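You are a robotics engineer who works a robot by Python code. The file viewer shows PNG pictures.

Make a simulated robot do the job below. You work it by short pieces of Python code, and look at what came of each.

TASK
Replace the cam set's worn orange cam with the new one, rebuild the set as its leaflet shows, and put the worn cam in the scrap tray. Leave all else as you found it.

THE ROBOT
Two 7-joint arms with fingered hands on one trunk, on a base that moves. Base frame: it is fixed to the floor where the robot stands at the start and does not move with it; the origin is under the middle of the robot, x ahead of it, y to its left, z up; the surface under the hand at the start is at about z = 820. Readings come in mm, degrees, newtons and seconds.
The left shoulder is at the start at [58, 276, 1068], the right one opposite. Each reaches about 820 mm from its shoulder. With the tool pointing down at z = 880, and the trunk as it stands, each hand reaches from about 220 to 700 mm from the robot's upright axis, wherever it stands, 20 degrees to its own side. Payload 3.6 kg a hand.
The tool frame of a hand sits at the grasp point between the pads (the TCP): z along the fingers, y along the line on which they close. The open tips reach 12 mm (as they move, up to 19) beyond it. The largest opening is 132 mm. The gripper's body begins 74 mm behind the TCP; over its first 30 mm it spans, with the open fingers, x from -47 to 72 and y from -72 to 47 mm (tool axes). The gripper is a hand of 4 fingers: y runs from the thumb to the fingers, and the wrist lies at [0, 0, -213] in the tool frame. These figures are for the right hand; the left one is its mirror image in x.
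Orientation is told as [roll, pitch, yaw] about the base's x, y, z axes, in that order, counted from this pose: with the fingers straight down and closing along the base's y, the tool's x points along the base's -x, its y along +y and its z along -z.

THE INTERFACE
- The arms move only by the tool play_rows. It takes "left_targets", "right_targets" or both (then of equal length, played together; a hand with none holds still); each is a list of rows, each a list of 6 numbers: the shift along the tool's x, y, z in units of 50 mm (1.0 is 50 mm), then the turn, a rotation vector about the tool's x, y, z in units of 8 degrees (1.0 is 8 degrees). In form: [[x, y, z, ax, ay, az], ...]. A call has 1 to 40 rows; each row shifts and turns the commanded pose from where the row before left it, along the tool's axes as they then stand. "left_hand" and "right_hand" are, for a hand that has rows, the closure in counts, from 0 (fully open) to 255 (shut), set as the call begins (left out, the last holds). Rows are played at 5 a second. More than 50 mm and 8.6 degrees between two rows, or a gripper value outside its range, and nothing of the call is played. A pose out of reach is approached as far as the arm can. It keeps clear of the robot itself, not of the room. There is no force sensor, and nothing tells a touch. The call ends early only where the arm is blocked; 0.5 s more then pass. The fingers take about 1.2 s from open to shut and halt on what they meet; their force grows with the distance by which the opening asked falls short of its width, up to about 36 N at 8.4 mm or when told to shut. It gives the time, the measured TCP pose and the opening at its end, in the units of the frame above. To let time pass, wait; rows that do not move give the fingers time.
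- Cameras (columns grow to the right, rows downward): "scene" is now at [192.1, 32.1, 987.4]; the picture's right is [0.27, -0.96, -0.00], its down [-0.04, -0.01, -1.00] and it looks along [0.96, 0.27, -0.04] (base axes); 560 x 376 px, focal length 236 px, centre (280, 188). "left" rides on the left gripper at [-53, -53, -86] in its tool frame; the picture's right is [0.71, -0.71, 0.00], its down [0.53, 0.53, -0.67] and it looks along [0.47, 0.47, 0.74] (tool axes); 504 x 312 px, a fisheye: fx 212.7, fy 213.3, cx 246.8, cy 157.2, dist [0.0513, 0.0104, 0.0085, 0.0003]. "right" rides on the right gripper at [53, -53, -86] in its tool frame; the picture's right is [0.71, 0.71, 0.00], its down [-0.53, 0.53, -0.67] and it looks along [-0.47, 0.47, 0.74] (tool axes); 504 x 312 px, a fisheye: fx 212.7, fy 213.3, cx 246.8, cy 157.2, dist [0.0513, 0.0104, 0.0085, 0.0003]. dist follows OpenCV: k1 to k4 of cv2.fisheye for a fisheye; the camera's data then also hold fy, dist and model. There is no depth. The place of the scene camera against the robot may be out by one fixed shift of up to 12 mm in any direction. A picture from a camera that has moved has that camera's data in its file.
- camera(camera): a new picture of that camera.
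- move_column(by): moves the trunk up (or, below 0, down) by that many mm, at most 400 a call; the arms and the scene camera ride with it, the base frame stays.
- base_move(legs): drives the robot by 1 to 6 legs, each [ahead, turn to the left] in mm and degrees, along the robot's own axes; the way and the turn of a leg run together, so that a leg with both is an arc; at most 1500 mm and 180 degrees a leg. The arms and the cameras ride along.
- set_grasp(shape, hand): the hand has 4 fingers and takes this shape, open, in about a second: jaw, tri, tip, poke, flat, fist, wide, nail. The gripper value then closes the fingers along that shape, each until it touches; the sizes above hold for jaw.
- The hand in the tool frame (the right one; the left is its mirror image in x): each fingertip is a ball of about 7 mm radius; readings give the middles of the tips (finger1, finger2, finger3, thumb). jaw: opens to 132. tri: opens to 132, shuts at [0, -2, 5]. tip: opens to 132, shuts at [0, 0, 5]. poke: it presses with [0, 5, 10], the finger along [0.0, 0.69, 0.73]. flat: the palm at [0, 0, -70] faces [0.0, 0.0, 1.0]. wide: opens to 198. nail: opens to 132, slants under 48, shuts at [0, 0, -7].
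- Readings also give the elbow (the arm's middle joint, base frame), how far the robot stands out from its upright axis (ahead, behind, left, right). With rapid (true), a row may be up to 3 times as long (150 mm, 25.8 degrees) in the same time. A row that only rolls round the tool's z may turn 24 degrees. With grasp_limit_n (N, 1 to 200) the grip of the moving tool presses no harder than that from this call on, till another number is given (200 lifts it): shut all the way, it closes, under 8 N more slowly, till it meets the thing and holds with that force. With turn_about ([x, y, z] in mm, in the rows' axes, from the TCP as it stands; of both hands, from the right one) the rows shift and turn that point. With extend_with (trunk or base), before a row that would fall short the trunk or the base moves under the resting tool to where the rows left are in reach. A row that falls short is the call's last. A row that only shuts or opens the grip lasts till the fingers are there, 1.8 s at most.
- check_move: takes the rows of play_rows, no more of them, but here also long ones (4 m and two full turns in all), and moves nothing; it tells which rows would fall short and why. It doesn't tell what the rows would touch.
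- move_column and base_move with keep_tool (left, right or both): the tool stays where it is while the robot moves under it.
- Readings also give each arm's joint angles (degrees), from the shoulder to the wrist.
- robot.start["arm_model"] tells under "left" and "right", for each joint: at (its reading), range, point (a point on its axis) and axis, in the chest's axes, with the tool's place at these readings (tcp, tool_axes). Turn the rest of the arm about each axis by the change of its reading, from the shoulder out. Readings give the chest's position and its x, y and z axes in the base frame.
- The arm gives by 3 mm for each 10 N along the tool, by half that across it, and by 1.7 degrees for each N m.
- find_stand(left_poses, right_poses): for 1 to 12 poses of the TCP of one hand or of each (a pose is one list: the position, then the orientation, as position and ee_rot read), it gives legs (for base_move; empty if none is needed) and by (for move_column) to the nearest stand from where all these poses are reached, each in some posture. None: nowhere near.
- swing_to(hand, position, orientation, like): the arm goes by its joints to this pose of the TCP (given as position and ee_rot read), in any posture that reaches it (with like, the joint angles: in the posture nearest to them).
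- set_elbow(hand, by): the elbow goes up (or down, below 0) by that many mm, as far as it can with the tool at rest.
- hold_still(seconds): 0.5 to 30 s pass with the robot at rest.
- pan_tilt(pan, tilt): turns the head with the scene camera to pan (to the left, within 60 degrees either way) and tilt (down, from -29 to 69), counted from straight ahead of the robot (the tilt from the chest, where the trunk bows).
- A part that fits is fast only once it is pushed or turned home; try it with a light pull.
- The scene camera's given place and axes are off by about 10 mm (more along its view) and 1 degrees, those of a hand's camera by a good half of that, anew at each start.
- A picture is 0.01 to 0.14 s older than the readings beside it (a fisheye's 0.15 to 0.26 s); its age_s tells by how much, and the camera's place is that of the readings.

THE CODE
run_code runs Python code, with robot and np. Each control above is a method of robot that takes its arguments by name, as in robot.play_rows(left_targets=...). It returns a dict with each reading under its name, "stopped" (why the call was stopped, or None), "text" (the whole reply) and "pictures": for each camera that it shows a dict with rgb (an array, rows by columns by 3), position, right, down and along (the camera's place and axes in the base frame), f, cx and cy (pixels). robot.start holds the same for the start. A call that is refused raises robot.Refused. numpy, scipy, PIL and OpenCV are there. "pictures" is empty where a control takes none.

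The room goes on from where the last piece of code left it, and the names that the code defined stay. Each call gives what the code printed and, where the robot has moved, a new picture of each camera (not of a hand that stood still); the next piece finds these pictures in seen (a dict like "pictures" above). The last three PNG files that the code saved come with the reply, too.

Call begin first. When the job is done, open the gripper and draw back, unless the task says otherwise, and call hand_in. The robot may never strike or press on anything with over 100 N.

Request:
begin()

```text
The code runs in /workdir/runs/start0.
clock: 0.0
left_position: [406.1, 210.0, 1070.9]
left_ee_rot: [-0.1, 0.1, 0.0]
left_finger_gap: 131.9
left_shape: jaw
left_fingertips: [[-73.1, -0.5, 5.0], [0.8, 73.1, 4.7], [72.5, -0.1, 5.1], [0.2, -73.4, 5.6]]
left_joint angles: [97.0, 59.7, -48.0, 104.1, -67.8, 115.2, -16.7]
left_elbow: [307.2, 448.4, 1150.8]
right_position: [483.5, -87.0, 1095.8]
right_ee_rot: [-0.1, 0.2, 0.0]
right_finger_gap: 131.9
right_shape: jaw
right_fingertips: [[71.8, -0.7, 4.3], [0.1, 71.8, 4.2], [-71.0, 0.2, 5.1], [-0.4, -73.0, 4.8]]
right_joint angles: [109.4, 35.1, -56.4, 71.2, 102.4, -115.2, -24.8]
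right_elbow: [345.6, -307.0, 1180.5]
trunk travel left (down, up): [-325.0, 351.0]
robot x, y, heading: [-1.2, 0.4, 0.1]
stands out: [564.0, 250.0, 520.0, 384.0]
chest position: [18.2, -0.1, 1048.0]
chest axes: [[0.9969, 0.0, -0.0789], [0.0, 1.0, 0.0], [0.0789, 0.0, 0.9969]]
head pan, tilt: [15.8, 2.4]
at 0 s; pictures: scene, right, left
```

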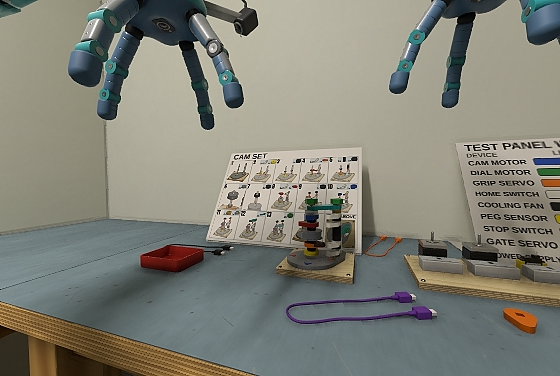

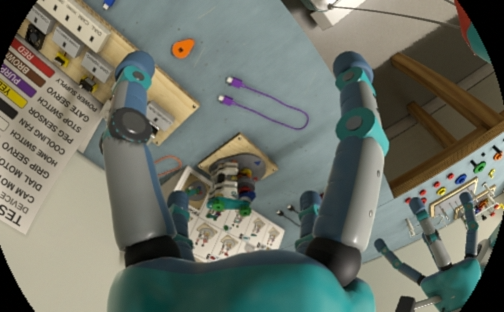

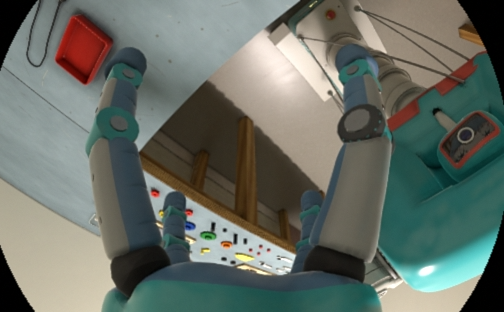

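```python
import cv2, json
from PIL import Image
s=robot.start
for k,v in s.items():
    if k not in('pictures','text'): print(k, v)
for k,v in s['pictures'].items():
    print(k, {a:(b if a!='rgb' else b.shape) for a,b in v.items()})
im=s['pictures']['scene']['rgb']
Image.fromarray(im[130:310,190:400]).resize((1260,1080),Image.LANCZOS).save('a.png')
print([m for m in dir(robot) if not m.startswith('_')])
```

```text
stopped None
clock 0.0
left_position [406.1, 210.0, 1070.9]
left_ee_rot [-0.1, 0.1, 0.0]
left_finger_gap 131.9
left_shape jaw
left_fingertips [[-73.1, -0.5, 5.0], [0.8, 73.1, 4.7], [72.5, -0.1, 5.1], [0.2, -73.4, 5.6]]
left_joint angles [97.0, 59.7, -48.0, 104.1, -67.8, 115.2, -16.7]
left_elbow [307.2, 448.4, 1150.8]
right_position [483.5, -87.0, 1095.8]
right_ee_rot [-0.1, 0.2, 0.0]
right_finger_gap 131.9
right_shape jaw
right_fingertips [[71.8, -0.7, 4.3], [0.1, 71.8, 4.2], [-71.0, 0.2, 5.1], [-0.4, -73.0, 4.8]]
right_joint angles [109.4, 35.1, -56.4, 71.2, 102.4, -115.2, -24.8]
right_elbow [345.6, -307.0, 1180.5]
trunk travel left (down, up) [-325.0, 351.0]
robot x, y, heading [-1.2, 0.4, 0.1]
stands out [564.0, 250.0, 520.0, 384.0]
chest position [18.2, -0.1, 1048.0]
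chest axes [[0.9969, 0.0, -0.0789], [0.0, 1.0, 0.0], [0.0789, 0.0, 0.9969]]
head pan, tilt [15.8, 2.4]
arm_model {'left': {'at': [96.99, 59.73, -48.03, 104.13, -67.79, 115.21, -16.72], 'range': [[-66.0, 170.0], [-23.0, 147.0], [-147.0, 147.0], [2.0, 144.0], [-164.0, 164.0], [-115.0, 115.0], [-172.0, 172.0]], 'point': [[18.8, 214.6, 1.4], [38.7, 275.9, 23.0], [107.1, 333.9, 49.8], [279.0, 447.7, 127.8], [323.4, 380.1, 180.7], [367.7, 210.4, 267.9], [372.0, 210.4, 213.1]], 'axis': [[0.0003, -0.9553, -0.2955], [-0.1227, -0.2933, 0.9481], [-0.731, -0.6194, -0.2862], [0.5401, -0.2689, -0.7975], [-0.2259, 0.8665, -0.4452], [0.9547, 0.2877, 0.0756], [-0.079, 0.0, 0.9969]], 'slides': [False, False, False, False, False, False, False], 'tcp': [384.5, 210.4, 55.7], 'tool_axes': [[-0.9969, 0.0, -0.079], [0.0, 1.0, 0.0], [0.079, 0.0, -0.9969]]}, 'right': {'at': [109.35, 35.14, -56.38, 71.2, 102.39, -115.21, -24.8], 'range': [[-66.0, 170.0], [-23.0, 147.0], [-147.0, 147.0], [2.0, 144.0], [-164.0, 164.0], [-115.0, 115.0], [-172.0, 172.0]], 'point': [[18.8, -214.6, 1.4], [37.7, -274.7, 27.0], [121.7, -293.6, 63.8], [319.3, -310.2, 159.8], [375.3, -248.9, 209.3], [442.7, -88.0, 298.3], [447.1, -88.0, 243.5]], 'axis': [[-0.0003, -0.9553, 0.2955], [0.3323, -0.2788, -0.901], [0.8972, -0.2013, 0.3932], [-0.4378, -0.2878, 0.8518], [0.3443, 0.8215, 0.4545], [0.9051, -0.419, 0.0717], [0.079, 0.0, -0.9969]], 'slides': [False, False, False, False, False, False, False], 'tcp': [459.5, -88.0, 86.1], 'tool_axes': [[-0.9969, -0.0004, -0.079], [-0.0004, 1.0, -0.0001], [0.079, 0.0, -0.9969]]}}
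scene {'position': array([192.1,  32.1, 987.4]), 'right': array([ 2.722e-01, -9.622e-01, -3.000e-04]), 'down': array([-0.0409, -0.0113, -0.9991]), 'along': array([ 0.9614,  0.272 , -0.0425]), 'f': 236.1, 'cx': 280.0, 'cy': 188.0, 'age_s': 0.023, 'rgb': (376, 560, 3)}
right {'position': array([ 430.8, -140.5, 1181.5]), 'right': array([-7.083e-01,  7.059e-01, -2.000e-04]), 'down': array([0.5253, 0.5272, 0.668 ]), 'along': array([ 0.4716,  0.473 , -0.7442]), 'f': 212.7, 'cx': 246.8, 'cy': 157.2, 'fy': 213.3, 'dist': array([0.0513, 0.0104, 0.0085, 0.0003]), 'model': 'fisheye', 'age_s': 0.186, 'rgb': (312, 504, 3)}
left {'position': array([ 459.5,  156.6, 1156.5]), 'right': array([-0.7066, -0.7076,  0.0009]), 'down': array([-0.5257,  0.5256,  0.669 ]), 'along': array([-0.4738,  0.4722, -0.7434]), 'f': 212.7, 'cx': 246.8, 'cy': 157.2, 'fy': 213.3, 'dist': array([0.0513, 0.0104, 0.0085, 0.0003]), 'model': 'fisheye', 'age_s': 0.165, 'rgb': (312, 504, 3)}
['Refused', 'start']
at 0 s; pictures: a.png
```

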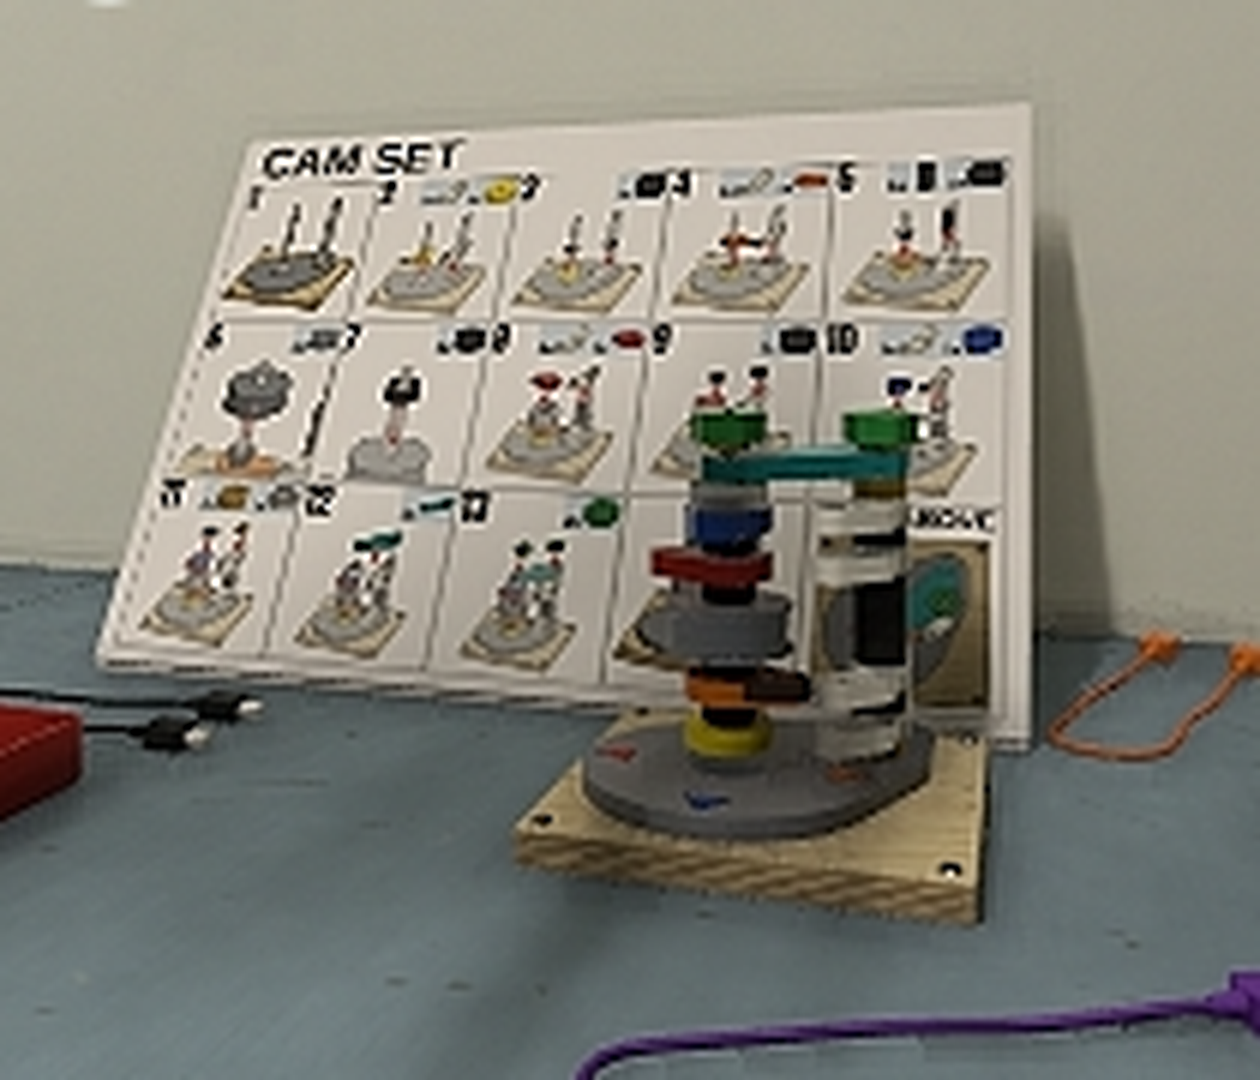

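```python
from scipy.spatial.transform import Rotation as Rot
import pickle, time
R0=np.diag([-1.,1,-1])
def rpy2R(r): return Rot.from_euler('xyz',r,degrees=True).as_matrix()@R0
def R2rpy(R): return Rot.from_matrix(R@R0.T).as_euler('xyz',degrees=True)
ST=dict(robot.start)
def upd(r):
    for k,v in r.items():
        if k not in('pictures',): ST[k]=v
    return r
def pose(h): return np.array(ST[h+'_position'],float), rpy2R(ST[h+'_ee_rot'])
def ray(c,u,v):
    x=(u-c['cx'])/c['f']; y=(v-c['cy'])/c.get('fy',c['f'])
    if c.get('model')=='fisheye':
        td=np.hypot(x,y); k=c['dist']; t=td
        for i in range(20):
            f=t*(1+k[0]*t**2+k[1]*t**4+k[2]*t**6+k[3]*t**8)-td
            t-=f/(1+3*k[0]*t**2+5*k[1]*t**4+7*k[2]*t**6+9*k[3]*t**8)
        sc=np.sin(t)/max(td,1e-9); d=np.array([x*sc,y*sc,np.cos(t)])
    else: d=np.array([x,y,1.]); d/=np.linalg.norm(d)
    return d[0]*np.array(c['right'])+d[1]*np.array(c['down'])+d[2]*np.array(c['along'])
def proj(c,P):
    P=np.asarray(P,float); d=P-np.array(c['position'])
    x=d@np.array(c['right']); y=d@np.array(c['down']); z=d@np.array(c['along'])
    if c.get('model')=='fisheye':
        r=np.hypot(x,y); t=np.arctan2(r,z); k=c['dist']
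        td=t*(1+k[0]*t**2+k[1]*t**4+k[2]*t**6+k[3]*t**8); s=td/np.maximum(r,1e-9)
        return np.stack([c['cx']+c['f']*x*s,c['cy']+c['fy']*y*s],-1)
    return np.stack([c['cx']+c['f']*x/z,c['cy']+c['f']*y/z],-1)
def onz(c,u,v,z):
    d=ray(c,u,v); p=np.array(c['position']); return p+d*(z-p[2])/d[2]
def tri(obs):
    A=np.zeros((3,3));b=np.zeros(3)
    for c,u,v in obs:
        d=ray(c,u,v);M=np.eye(3)-np.outer(d,d);A+=M;b+=M@np.array(c['position'])
    P=np.linalg.solve(A,b)
    return P,[np.round(proj(c,P)-[u,v],1) for c,u,v in obs]
def cam(n):
    r=robot.camera(camera=n); return r['pictures'][n]
def crop(c,x0,y0,x1,y1,s,fn='a.png'):
    Image.fromarray(c['rgb'][y0:y1,x0:x1]).resize((int((x1-x0)*s),int((y1-y0)*s)),Image.BICUBIC).save(fn)
np.set_printoptions(precision=1,suppress=True,linewidth=150)
c0=robot.start['pictures']['scene']
for n,(u,v,z) in dict(bFL=(276,275,820),bFR=(353,283,820),leafL=(207,241,820),leafR=(361,254,820),tray=(172,266,820),cam=(520,323,825),edgeL=(0,302,820),edgeR=(238,375,820)).items(): print(n,onz(c0,u,v,z))
ims=[]
for p,t in [(45,25),(5,25),(-40,25)]:
    upd(robot.pan_tilt(pan=p,tilt=t)); ims.append(cam('scene'))
for i,c in enumerate(ims): crop(c,0,0,560,376,2,f's{i}.png')
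look0=ims
```

```text
bFL [576.  147.9 820. ]
bFR [579.6  20.8 820. ]
leafL [737. 388. 820.]
leafR [734.7   0.2 820. ]
tray [562.2 350.5 820. ]
cam [ 513.3 -156.3  825. ]
edgeL [389.6 481.3 820. ]
edgeR [368.9 119.3 820. ]
at 4 s; pictures: scene, s0.png, s1.png, s2.png
```

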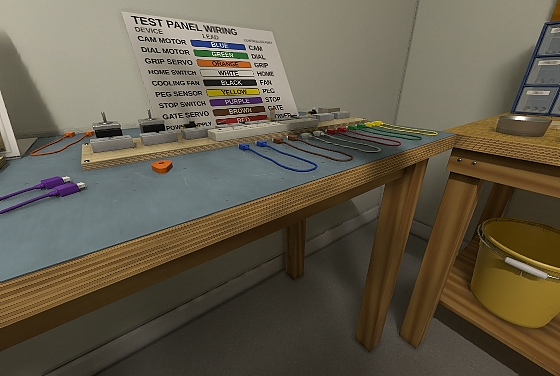

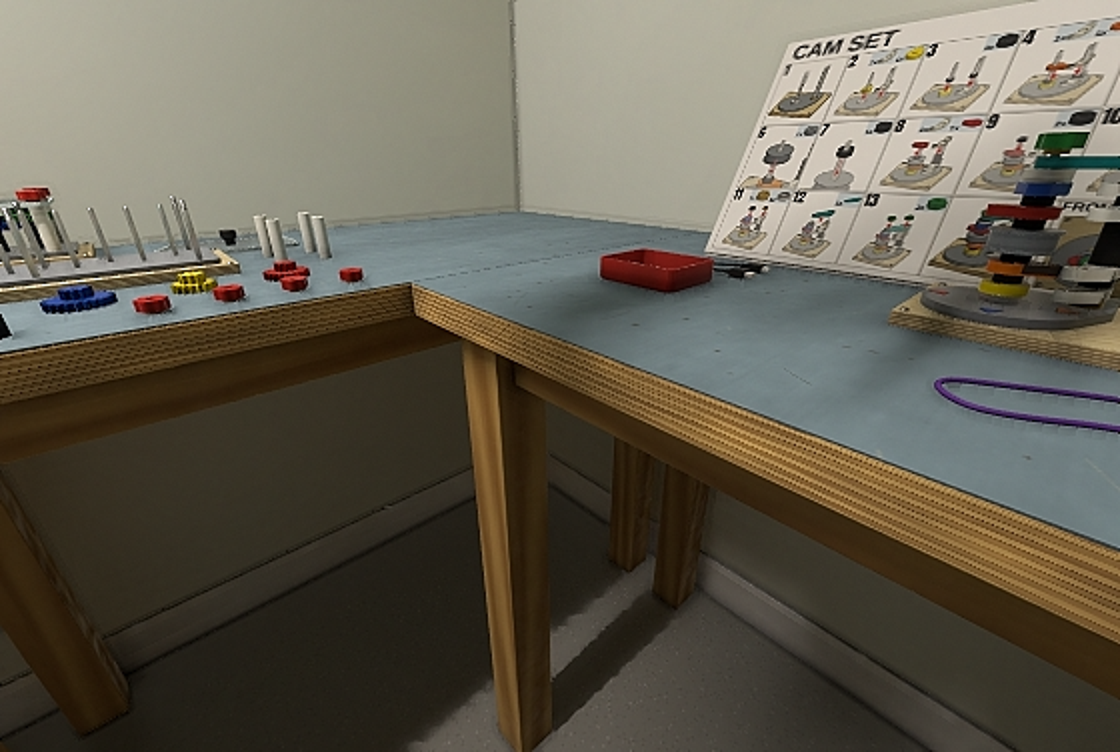

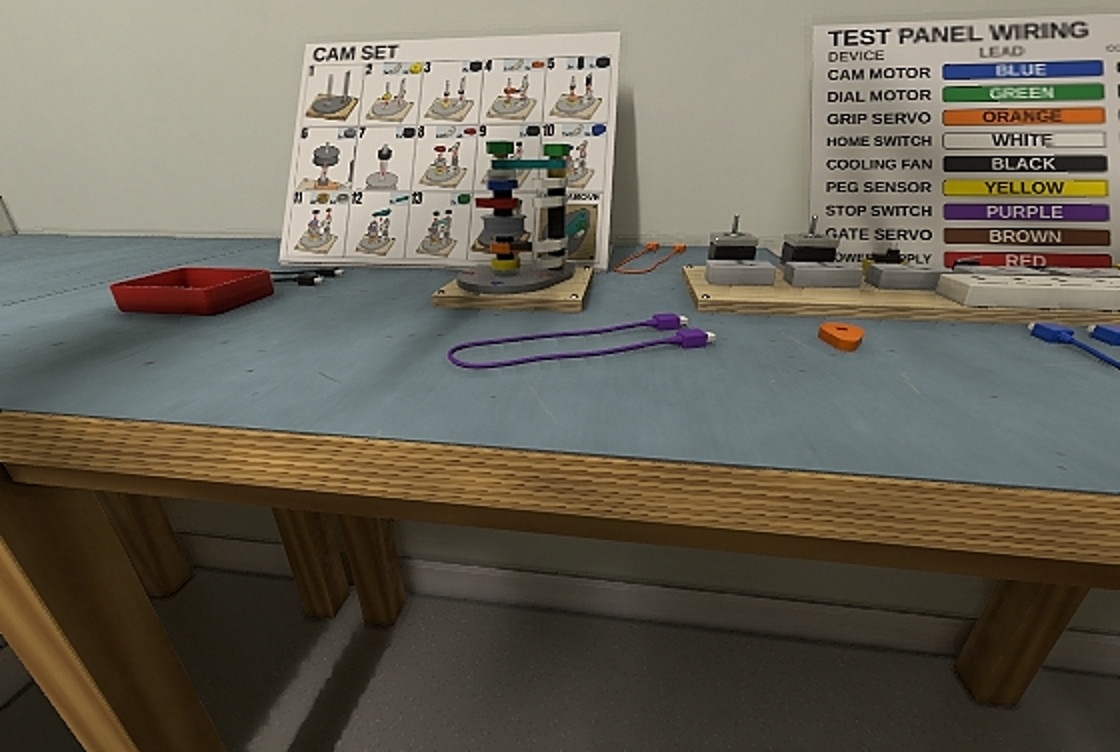

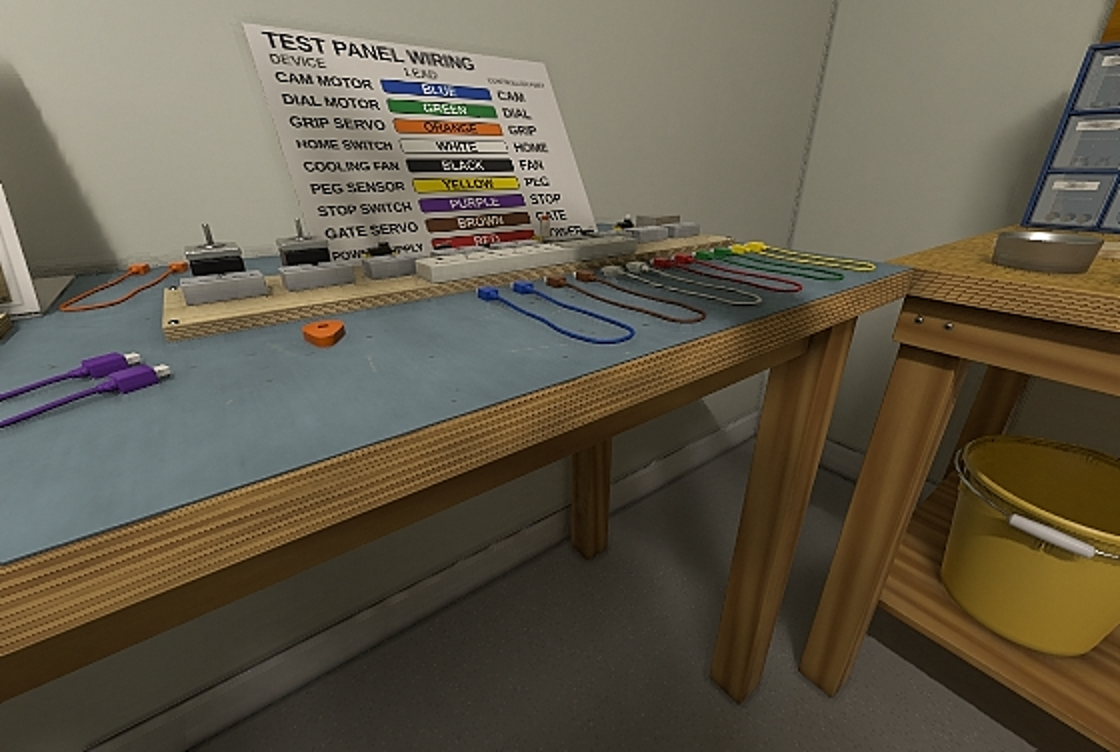

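```python
def rows_for(P0,R0_,P1,R1,step=30,ang=6,nmin=1):
    rv=Rot.from_matrix(R0_.T@R1).as_rotvec(degrees=True)
    n=int(max(nmin,np.ceil(np.linalg.norm(P1-P0)/step),np.ceil(np.linalg.norm(rv)/ang)))
    rows=[];R=R0_.copy();dR=Rot.from_rotvec(rv/n,degrees=True).as_matrix()
    for i in range(n):
        rows.append(list(R.T@(P1-P0)/n/50)+list(rv/n/8)); R=R@dR
    return [[float(x) for x in r] for r in rows]
def play(h,rows,grip=None,**kw):
    r=None
    for i in range(0,len(rows),40):
        a={h+'_targets':rows[i:i+40]}
        if grip is not None: a[h+'_hand']=int(grip)
        r=upd(robot.play_rows(**a,**kw))
        if r['stopped']: print('STOPPED',r['stopped']); break
    return r
def goto(h,P=None,R=None,step=30,ang=6,grip=None,verbose=True,**kw):
    P0,Ra=pose(h)
    P=P0 if P is None else np.array(P,float)
    R=Ra if R is None else (rpy2R(R) if np.ndim(R)==1 else R)
    r=play(h,rows_for(P0,Ra,P,R,step,ang),grip,**kw)
    P1,Rb=pose(h)
    if verbose: print(h,'at',P1,R2rpy(Rb),'err',P1-P,round(np.degrees(Rot.from_matrix(Rb.T@R).magnitude()),1),'gap',ST[h+'_finger_gap'])
    return r
def chk(h,P,R):
    P0,Ra=pose(h); R=rpy2R(R) if np.ndim(R)==1 else R
    r=robot.check_move(**{h+'_targets':rows_for(P0,Ra,np.array(P,float),R,100,20)}); print(r['text']); return r
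upd(robot.pan_tilt(pan=10,tilt=12))
r=upd(robot.base_move(legs=[[80,0]])); print(r['text'])
def Rz(a): return Rot.from_euler('z',a,degrees=True).as_matrix()
def Ry(a): return Rot.from_euler('y',a,degrees=True).as_matrix()
def Rx(a): return Rot.from_euler('x',a,degrees=True).as_matrix()
# left camera looks toward azimuth 135 at yaw 0; right toward 45
for yaw in (-135,):
  for pit in (0,-30,-50):
    chk('left',[680,270,1000],Ry(pit)@Rz(yaw)@R0)
```

```text
clock: 7.2
left_position: [487.0, 210.6, 1070.3]
left_ee_rot: [-0.1, 0.2, -0.1]
left_finger_gap: 131.9
left_shape: jaw
left_fingertips: [[-73.1, -0.5, 5.0], [0.8, 73.1, 4.7], [72.5, -0.1, 5.1], [0.2, -73.4, 5.6]]
left_joint angles: [97.0, 59.8, -48.0, 104.1, -67.7, 115.2, -16.7]
left_elbow: [388.5, 446.1, 1152.2]
right_position: [565.5, -88.6, 1094.7]
right_ee_rot: [-0.1, 0.3, -0.1]
right_finger_gap: 131.9
right_shape: jaw
right_fingertips: [[71.8, -0.7, 4.3], [0.1, 71.8, 4.2], [-71.0, 0.2, 5.1], [-0.4, -73.0, 4.8]]
right_joint angles: [109.3, 35.1, -56.4, 71.2, 102.4, -115.2, -24.8]
right_elbow: [430.5, -307.8, 1179.7]
trunk travel left (down, up): [-325.0, 351.0]
robot x, y, heading: [79.2, -0.7, -0.1]
stands out: [564.0, 251.0, 520.0, 384.0]
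chest position: [98.3, 0.1, 1047.8]
chest axes: [[0.9968, -0.0015, -0.0799], [0.0015, 1.0, 0.0], [0.0799, -0.0001, 0.9968]]
head pan, tilt: [9.9, 12.1]
left hand would fall short: row 7 (row 7: joint 7 at its end (1 is at the shoulder); short by 26.0 mm and 16.0 degrees; another posture of the arm reaches the last pose; with extend_with the robot looks for a place from which the rows are in reach)
left fingertips at the last pose, as now bent (base frame): [[628.0, 218.0, 998.0], [731.0, 218.0, 998.0], [731.0, 321.0, 998.0], [628.0, 321.0, 998.0]]
every row is in reach
left fingertips at the last pose, as now bent (base frame): [[637.0, 218.0, 972.0], [726.0, 218.0, 1024.0], [726.0, 321.0, 1024.0], [637.0, 321.0, 973.0]]
every row is in reach
left fingertips at the last pose, as now bent (base frame): [[650.0, 218.0, 960.0], [716.0, 218.0, 1039.0], [716.0, 321.0, 1039.0], [650.0, 322.0, 960.0]]
at 7 s; pictures: scene, right, left
```

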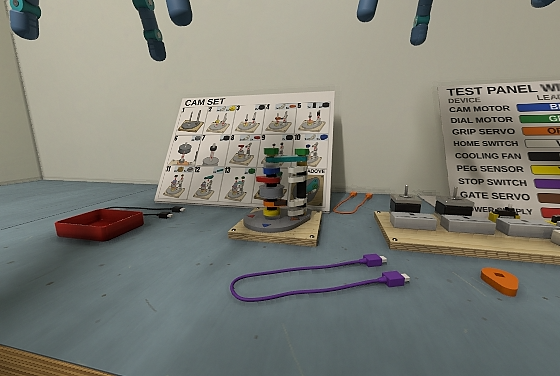

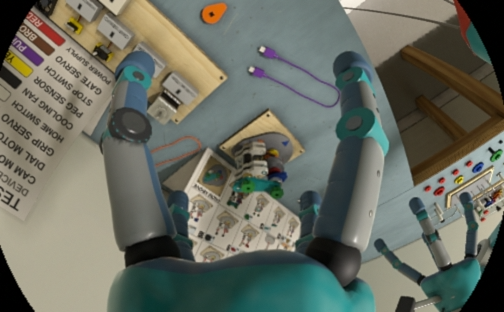

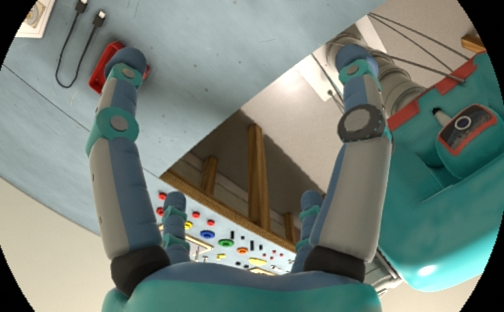

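```python
c1=seen['scene']
print(tri([(c0,231.5,153),(c1,181,94)]), tri([(c0,362,147),(c1,335,91)]))
print(onz(c1,154,201,820),onz(c1,330,212,820))
goto('left',[560,250,1060],Ry(-30)@Rz(-135)@R0)
print(ST['left_joint angles'])
def show(c,fn='a.png',s=2,rot=0,box=None):
    im=c['rgb']
    if box: im=im[box[1]:box[3],box[0]:box[2]]
    I=Image.fromarray(im).resize((int(im.shape[1]*s),int(im.shape[0]*s)),Image.BICUBIC)
    if rot: I=I.rotate(rot,expand=True)
    I.save(fn)
robot.hold_still(seconds=0.5)
cl=cam('left'); show(cl,s=2.5,rot=180)
```

```text
(array([ 834.8,  362.5, 1065.4]), [array([ 0.6, -1.2]), array([-0.6,  1.5])]) (array([ 873. ,   -6. , 1071.2]), [array([-0.2,  0. ]), array([ 0.2, -0.1])])
[755.4 404.2 820. ] [740.8  -0.8 820. ]
left at [ 559.1  248.4 1059.8] [  22.2   21.2 -130.8] err [-0.9 -1.6 -0.2] 0.5 gap 131.9
[104.8, 76.4, -67.1, 118.0, -89.9, 87.5, -158.5]
at 13 s; pictures: scene, left, a.png
```

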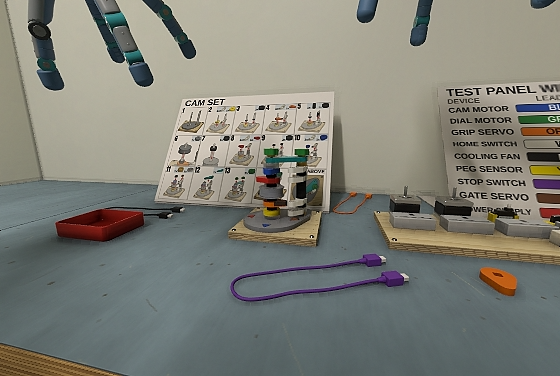

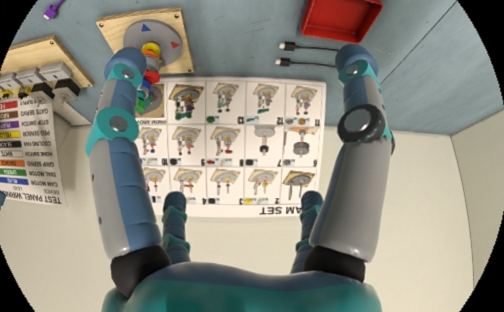

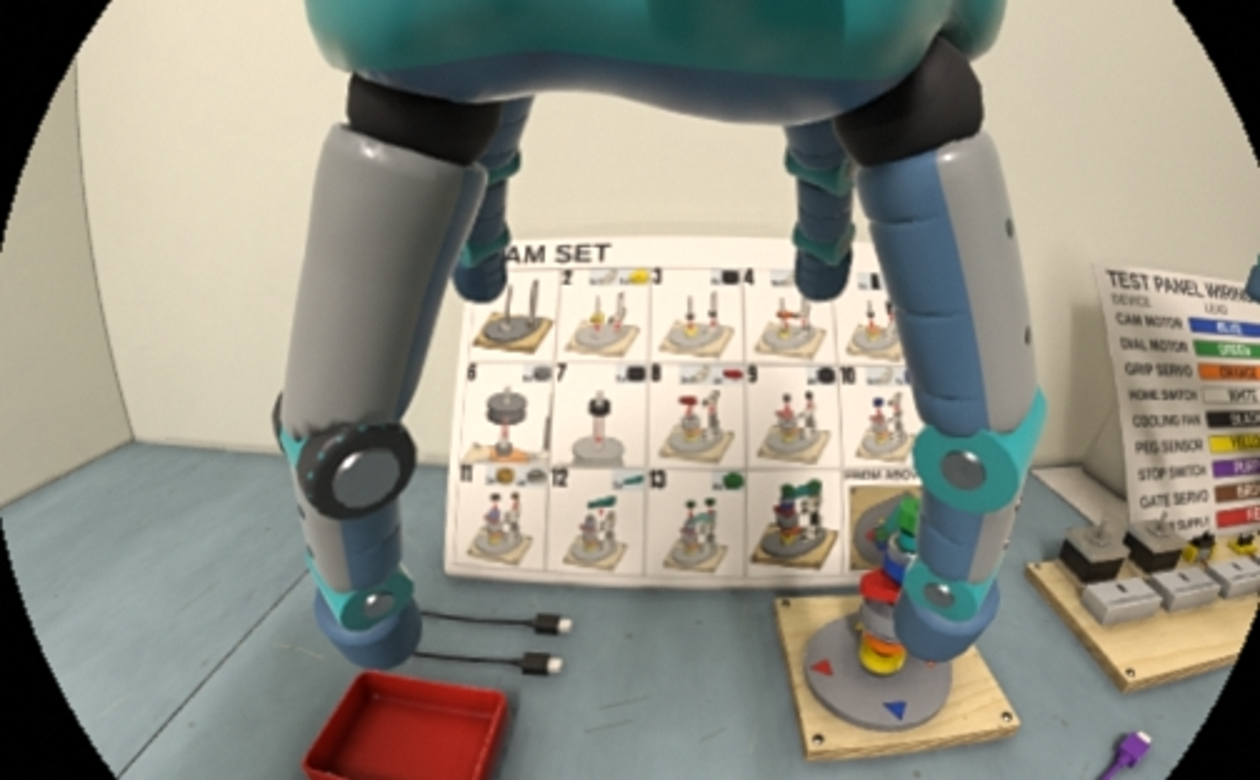

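```python
def un(u,v,s=2.5): return (504-u/s-0.5,312-v/s-0.5)
c1=seen['scene']
print(tri([(c1,154,201),(cl,*un(445,575))]))
print(tri([(c1,225,98.5),(cl,*un(610,245))]))
for n,p in dict(BL=(445,575),bmid=(740,588)).items(): print(n,onz(cl,*un(*p),820))
print(tri([(c1,228,237),(cl,*un(808,760))]))
print(tri([(c1,318,245),(cl,*un(1018,735))]))
show(c1,'a.png',6,box=(140,80,350,255))
```

```text
(array([792.3, 423.6, 814.5]), [array([ 3.5, -1.9]), array([ 3.1, -2.9])])
(array([ 912.9,  278.7, 1072.2]), [array([ 0.6, -1.2]), array([ 0.8, -1.4])])
BL [795.9 416.6 820. ]
bmid [785.1 172.3 820. ]
(array([622.3, 160.7, 811.8]), [array([ 3.9, -3.3]), array([ 3.4, -4.5])])
(array([618.2,  17.3, 809.2]), [array([ 2. , -2.2]), array([ 1.7, -2.4])])
at 13 s; pictures: a.png
```

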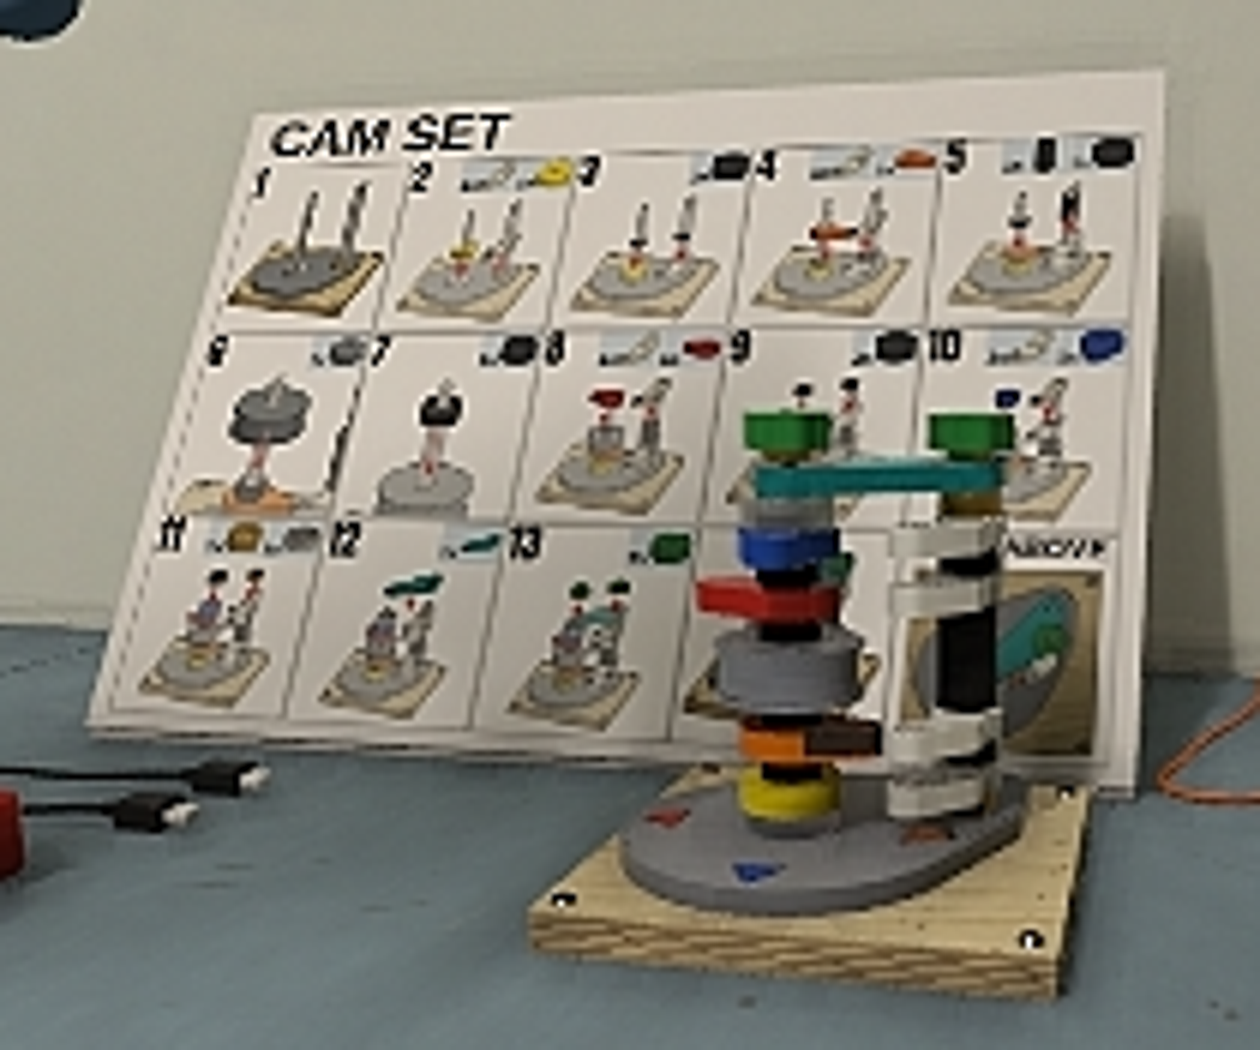

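```python
def snap(h,wait=0.5):
    upd(robot.hold_still(seconds=wait)); c=cam(h); c=dict(c); c['tcp'],c['R']=pose(h); c['h']=h; return c
LV=[]
goto('left',[700,280,1060],Ry(-50)@Rz(-135)@R0)
c=snap('left'); LV.append(c); show(c,s=2.5,rot=180)
```

```text
left at [ 700.7  280.2 1062. ] [  40.    32.5 -123.2] err [0.7 0.2 2. ] 0.5 gap 131.9
at 15 s; pictures: scene, left, a.png
```

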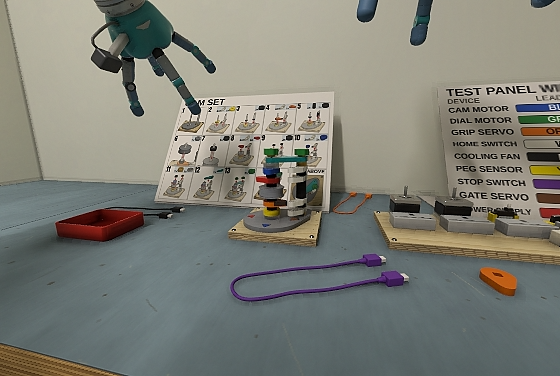

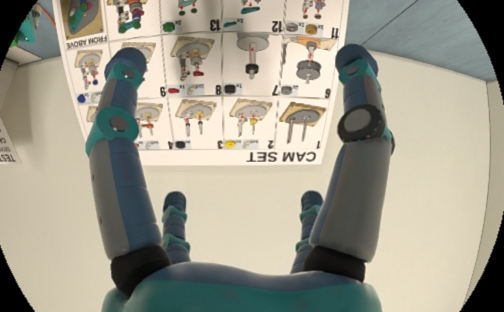

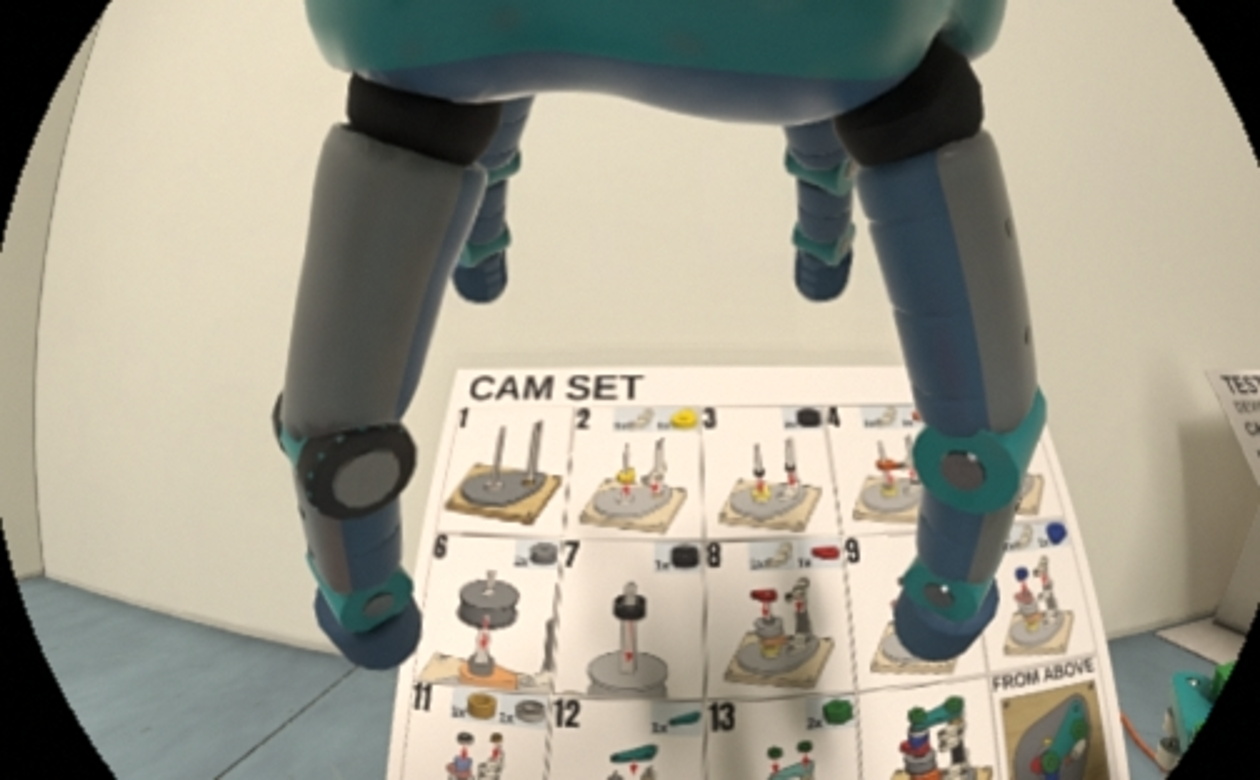

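```python
c=LV[-1]
pts=[]
for a,b in [((610,245),(642,377)),((657,479),(722,716)),((560,479),(566,712)),((655,373),(714,556)),((657,277),(709,418)),((473,373),(440,546))]:
    P,e=tri([(cl,*un(*a)),(c,*un(*b))]); print(P,e); pts.append(P)
pts=np.array(pts)
A=np.c_[np.ones(len(pts)),pts[:,1]-200,pts[:,2]-900]; co=np.linalg.lstsq(A,pts[:,0],rcond=None)[0]; print(np.round(co,3).tolist())
```

```text
[ 941.5  278.4 1074.1] [array([-0.1,  0.1]), array([ 0.2, -0.1])]
[836.8 237.2 893.7] [array([-0.4,  0.2]), array([ 0.6, -0.4])]
[876.3 324.2 871.7] [array([-0.3, -0.1]), array([0.4, 0.2])]
[873.8 238.7 972.5] [array([-0.2,  0.1]), array([ 0.3, -0.2])]
[ 917.5  236.4 1047.4] [array([-0.1,  0.2]), array([ 0. , -0.4])]
[903.6 405.1 965.4] [array([0.2, 0.4]), array([-0.2, -0.6])]
[842.035, 0.219, 0.431]
at 15 s; pictures: none, as the robot has not moved
```

```python
def sample(c,Pts,interp=cv2.INTER_CUBIC):
    uv=proj(c,Pts).astype(np.float32)
    return cv2.remap(c['rgb'],uv[...,0],uv[...,1],interp)
def view(c,target,up=(0,0,1),half=(60,45),ppm=8,fn=None):
    # virtual pinhole view toward target; half-size in mm at the target's distance
    target=np.array(target,float); z=target-np.array(c['position']); z/=np.linalg.norm(z)
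    x=np.cross(z,up); x/=np.linalg.norm(x); y=np.cross(z,x)
    xs=np.arange(-half[0],half[0],1/ppm); ys=np.arange(-half[1],half[1],1/ppm)
    P=target+xs[None,:,None]*x+ys[:,None,None]*y
    im=sample(c,P)
    if fn: Image.fromarray(im).save(fn)
    return im
LU=np.array([0.447,0,0.894])
def leaf(c,y,z,half=(85,60),ppm=7,fn=None):
    T=np.array([792+0.5*(z-815),y,z])
    xs=np.arange(-half[0],half[0],1/ppm); ys=np.arange(-half[1],half[1],1/ppm)
    P=T+xs[None,:,None]*np.array([0,-1,0])-ys[:,None,None]*LU
    im=sample(c,P)
    if fn: Image.fromarray(im).save(fn)
    return im
RL=Ry(-58)@Rz(-135)@R0
goto('left',[800,280,1074],RL)
goto('left',[845,280,1074],RL,step=15)
c=snap('left'); LV.append(c); leaf(c,280,1020,fn='a.png')
```

```text
left at [ 799.5  281.8 1071.9] [  48.4   36.6 -117.8] err [-0.5  1.8 -2.1] 0.3 gap 131.9
left at [ 846.1  279.3 1076.1] [  49.    36.9 -117.6] err [ 1.1 -0.7  2.1] 0.4 gap 131.9
at 19 s; pictures: scene, left, a.png
```

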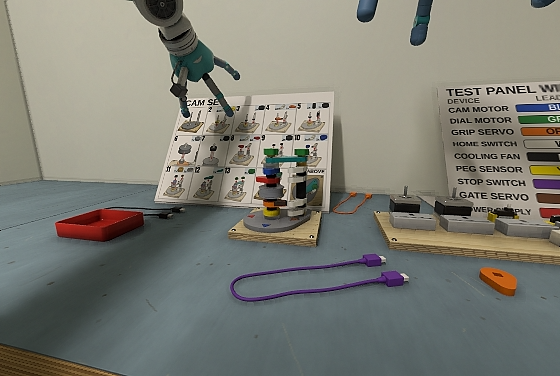

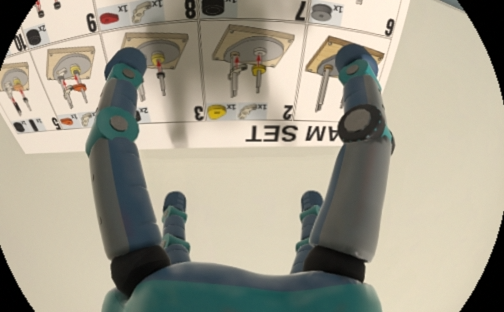

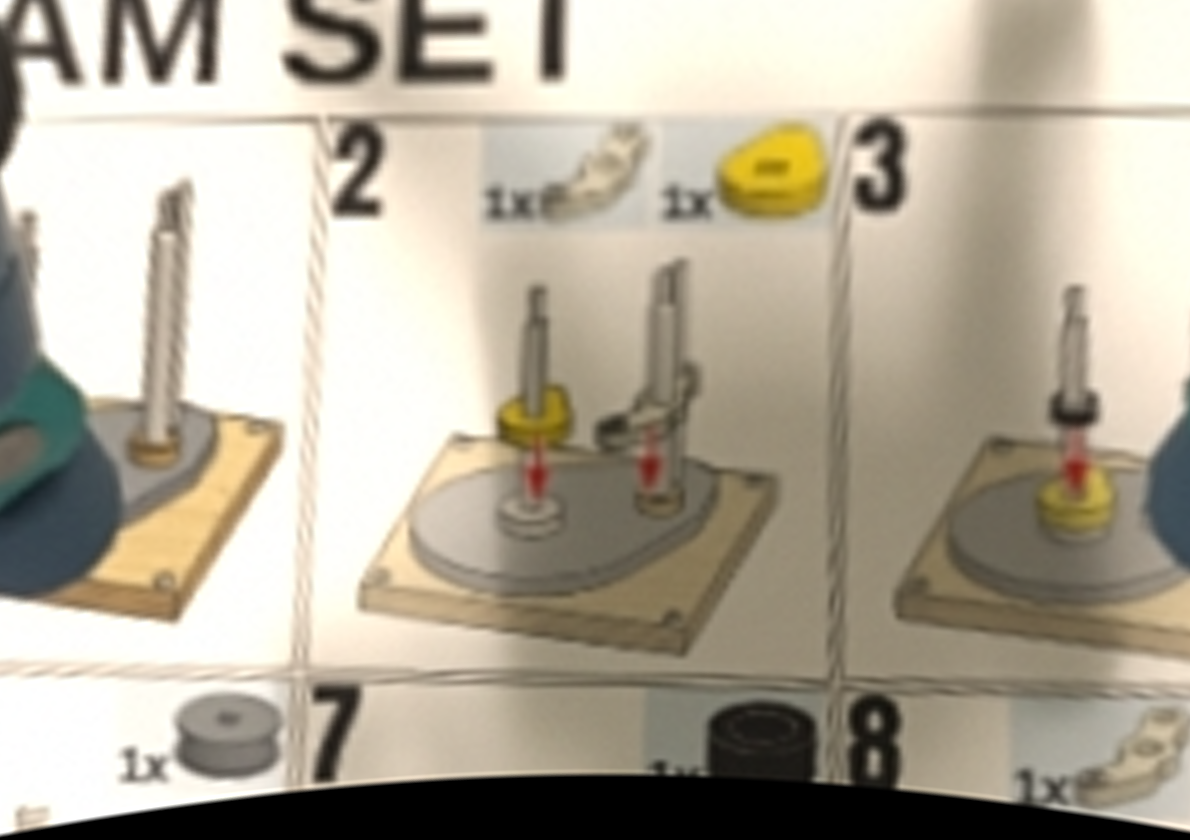

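```python
print(pose('left')[0])
for i,y in enumerate([350,165,85]):
    goto('left',[845,y,1072],RL,step=20)
    c=snap('left'); LV.append(c); leaf(c,y,1020,half=(65,55),fn=f's{i}.png'); print(c['tcp'])
```

```text
[ 845.6  279.4 1076.2]
left at [ 845.7  279.4 1076.4] [  48.8   37.  -117.5] err [  0.7 -70.6   4.4] 0.4 gap 131.9
[ 845.7  279.4 1076.4]
left at [ 844.2  163.1 1071.6] [  48.8   37.1 -118. ] err [-0.8 -1.9 -0.4] 0.4 gap 131.9
[ 844.1  162.7 1072. ]
left at [ 844.4   87.3 1072.7] [  48.3   36.8 -117.9] err [-0.6  2.3  0.7] 0.2 gap 131.9
[ 844.4   87.2 1072.8]
at 24 s; pictures: scene, left, s0.png, s1.png, s2.png
```

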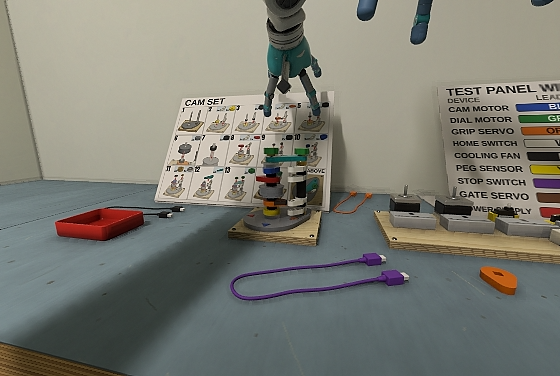

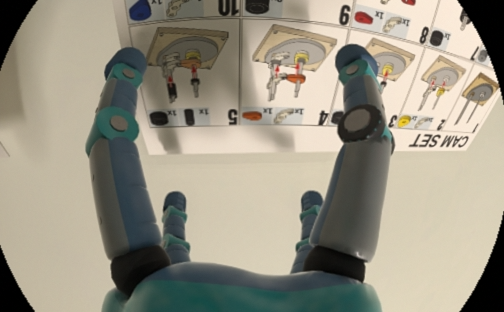

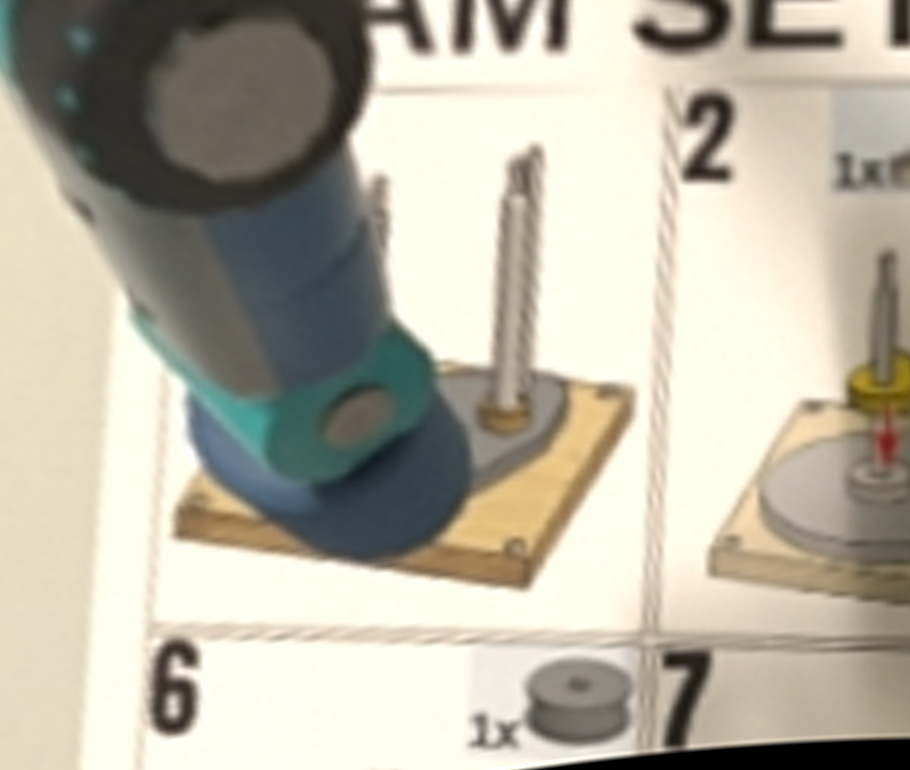

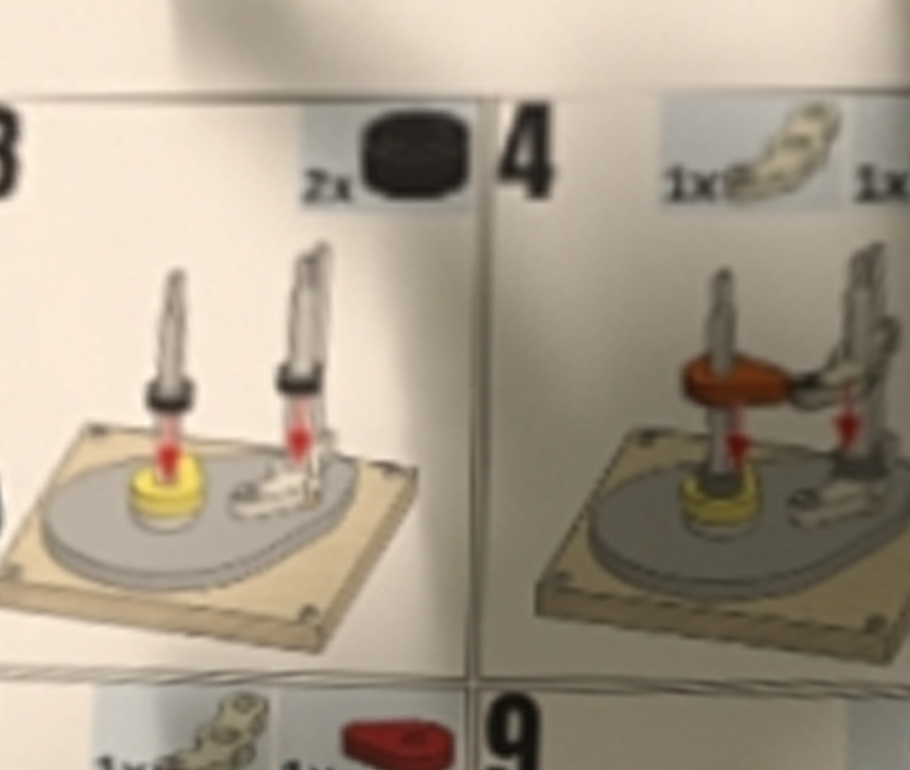

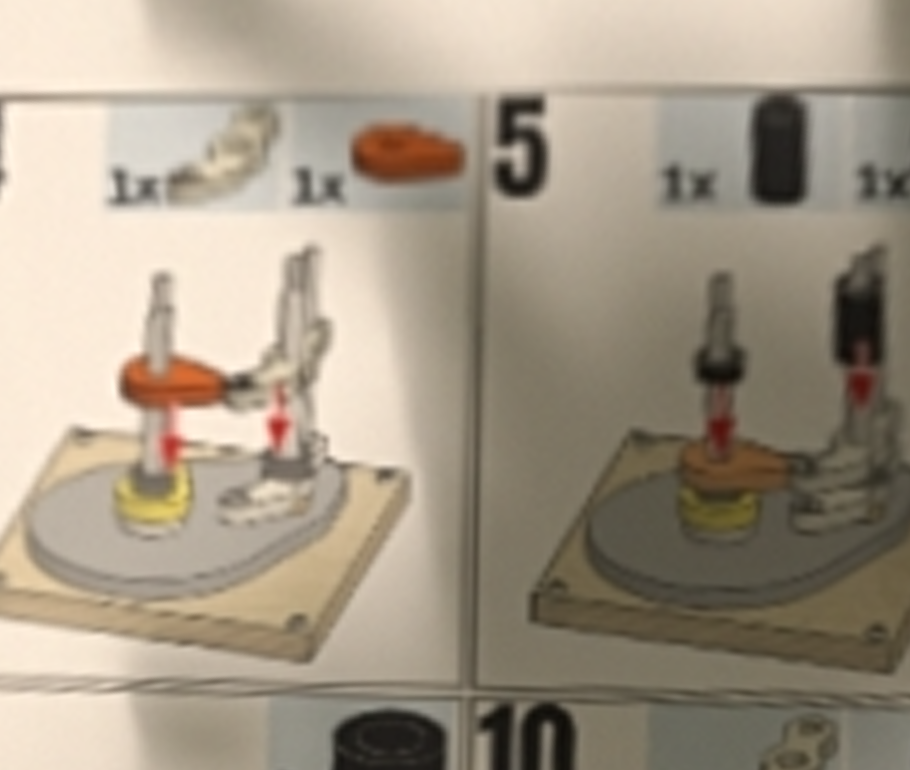

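```python
KEYS=('clock','left_','right_','trunk travel','robot x','stands out','chest ','head pan')
def extra(r):
    for l in r['text'].split('\n'):
        if not l.startswith(KEYS): print('  >>',l)
def play(h,rows,grip=None,**kw):
    r=None
    for i in range(0,len(rows),40):
        a={h+'_targets':rows[i:i+40]}
        if grip is not None: a[h+'_hand']=int(grip)
        r=upd(robot.play_rows(**a,**kw)); extra(r)
        if r['stopped']: print('STOPPED',r['stopped']); break
    return r
print(ST['left_joint angles'])
goto('left',[815,240,1072],RL,step=25)
goto('left',[803,240,994],RL,step=20)
c=snap('left'); LV.append(c); leaf(c,240,940,half=(75,55),fn=f's0.png'); print(c['tcp'],ST['left_joint angles'])
goto('left',[803,310,994],RL,step=20)
c=snap('left'); LV.append(c); leaf(c,310,940,half=(75,55),fn=f's1.png'); print(c['tcp'],ST['left_joint angles'])
```

```text
[122.2, 25.0, -116.9, 49.3, -90.4, 41.7, -162.5]
  >> left joints allow a turn about the tool's z of: [10.0, -340.0]
left at [ 814.7  238.7 1071.7] [  48.3   36.8 -118. ] err [-0.3 -1.3 -0.3] 0.2 gap 131.9
  >> left joints allow a turn about the tool's z of: [50.0, -360.0]
left at [803.8 240.6 994.2] [  48.3   36.8 -117.9] err [0.8 0.6 0.2] 0.2 gap 131.9
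[803.7 240.6 994.4] [121.2, 49.9, -125.8, 83.2, -121.2, 31.6, -135.6]
  >> left joints allow a turn about the tool's z of: [50.0, -360.0]
left at [802.  311.4 994.6] [  48.7   37.  -118.2] err [-1.   1.4  0.6] 0.4 gap 131.9
[801.9 311.  994.6] [118.7, 58.9, -125.5, 83.5, -121.4, 26.5, -143.4]
at 29 s; pictures: scene, left, s0.png, s1.png
```

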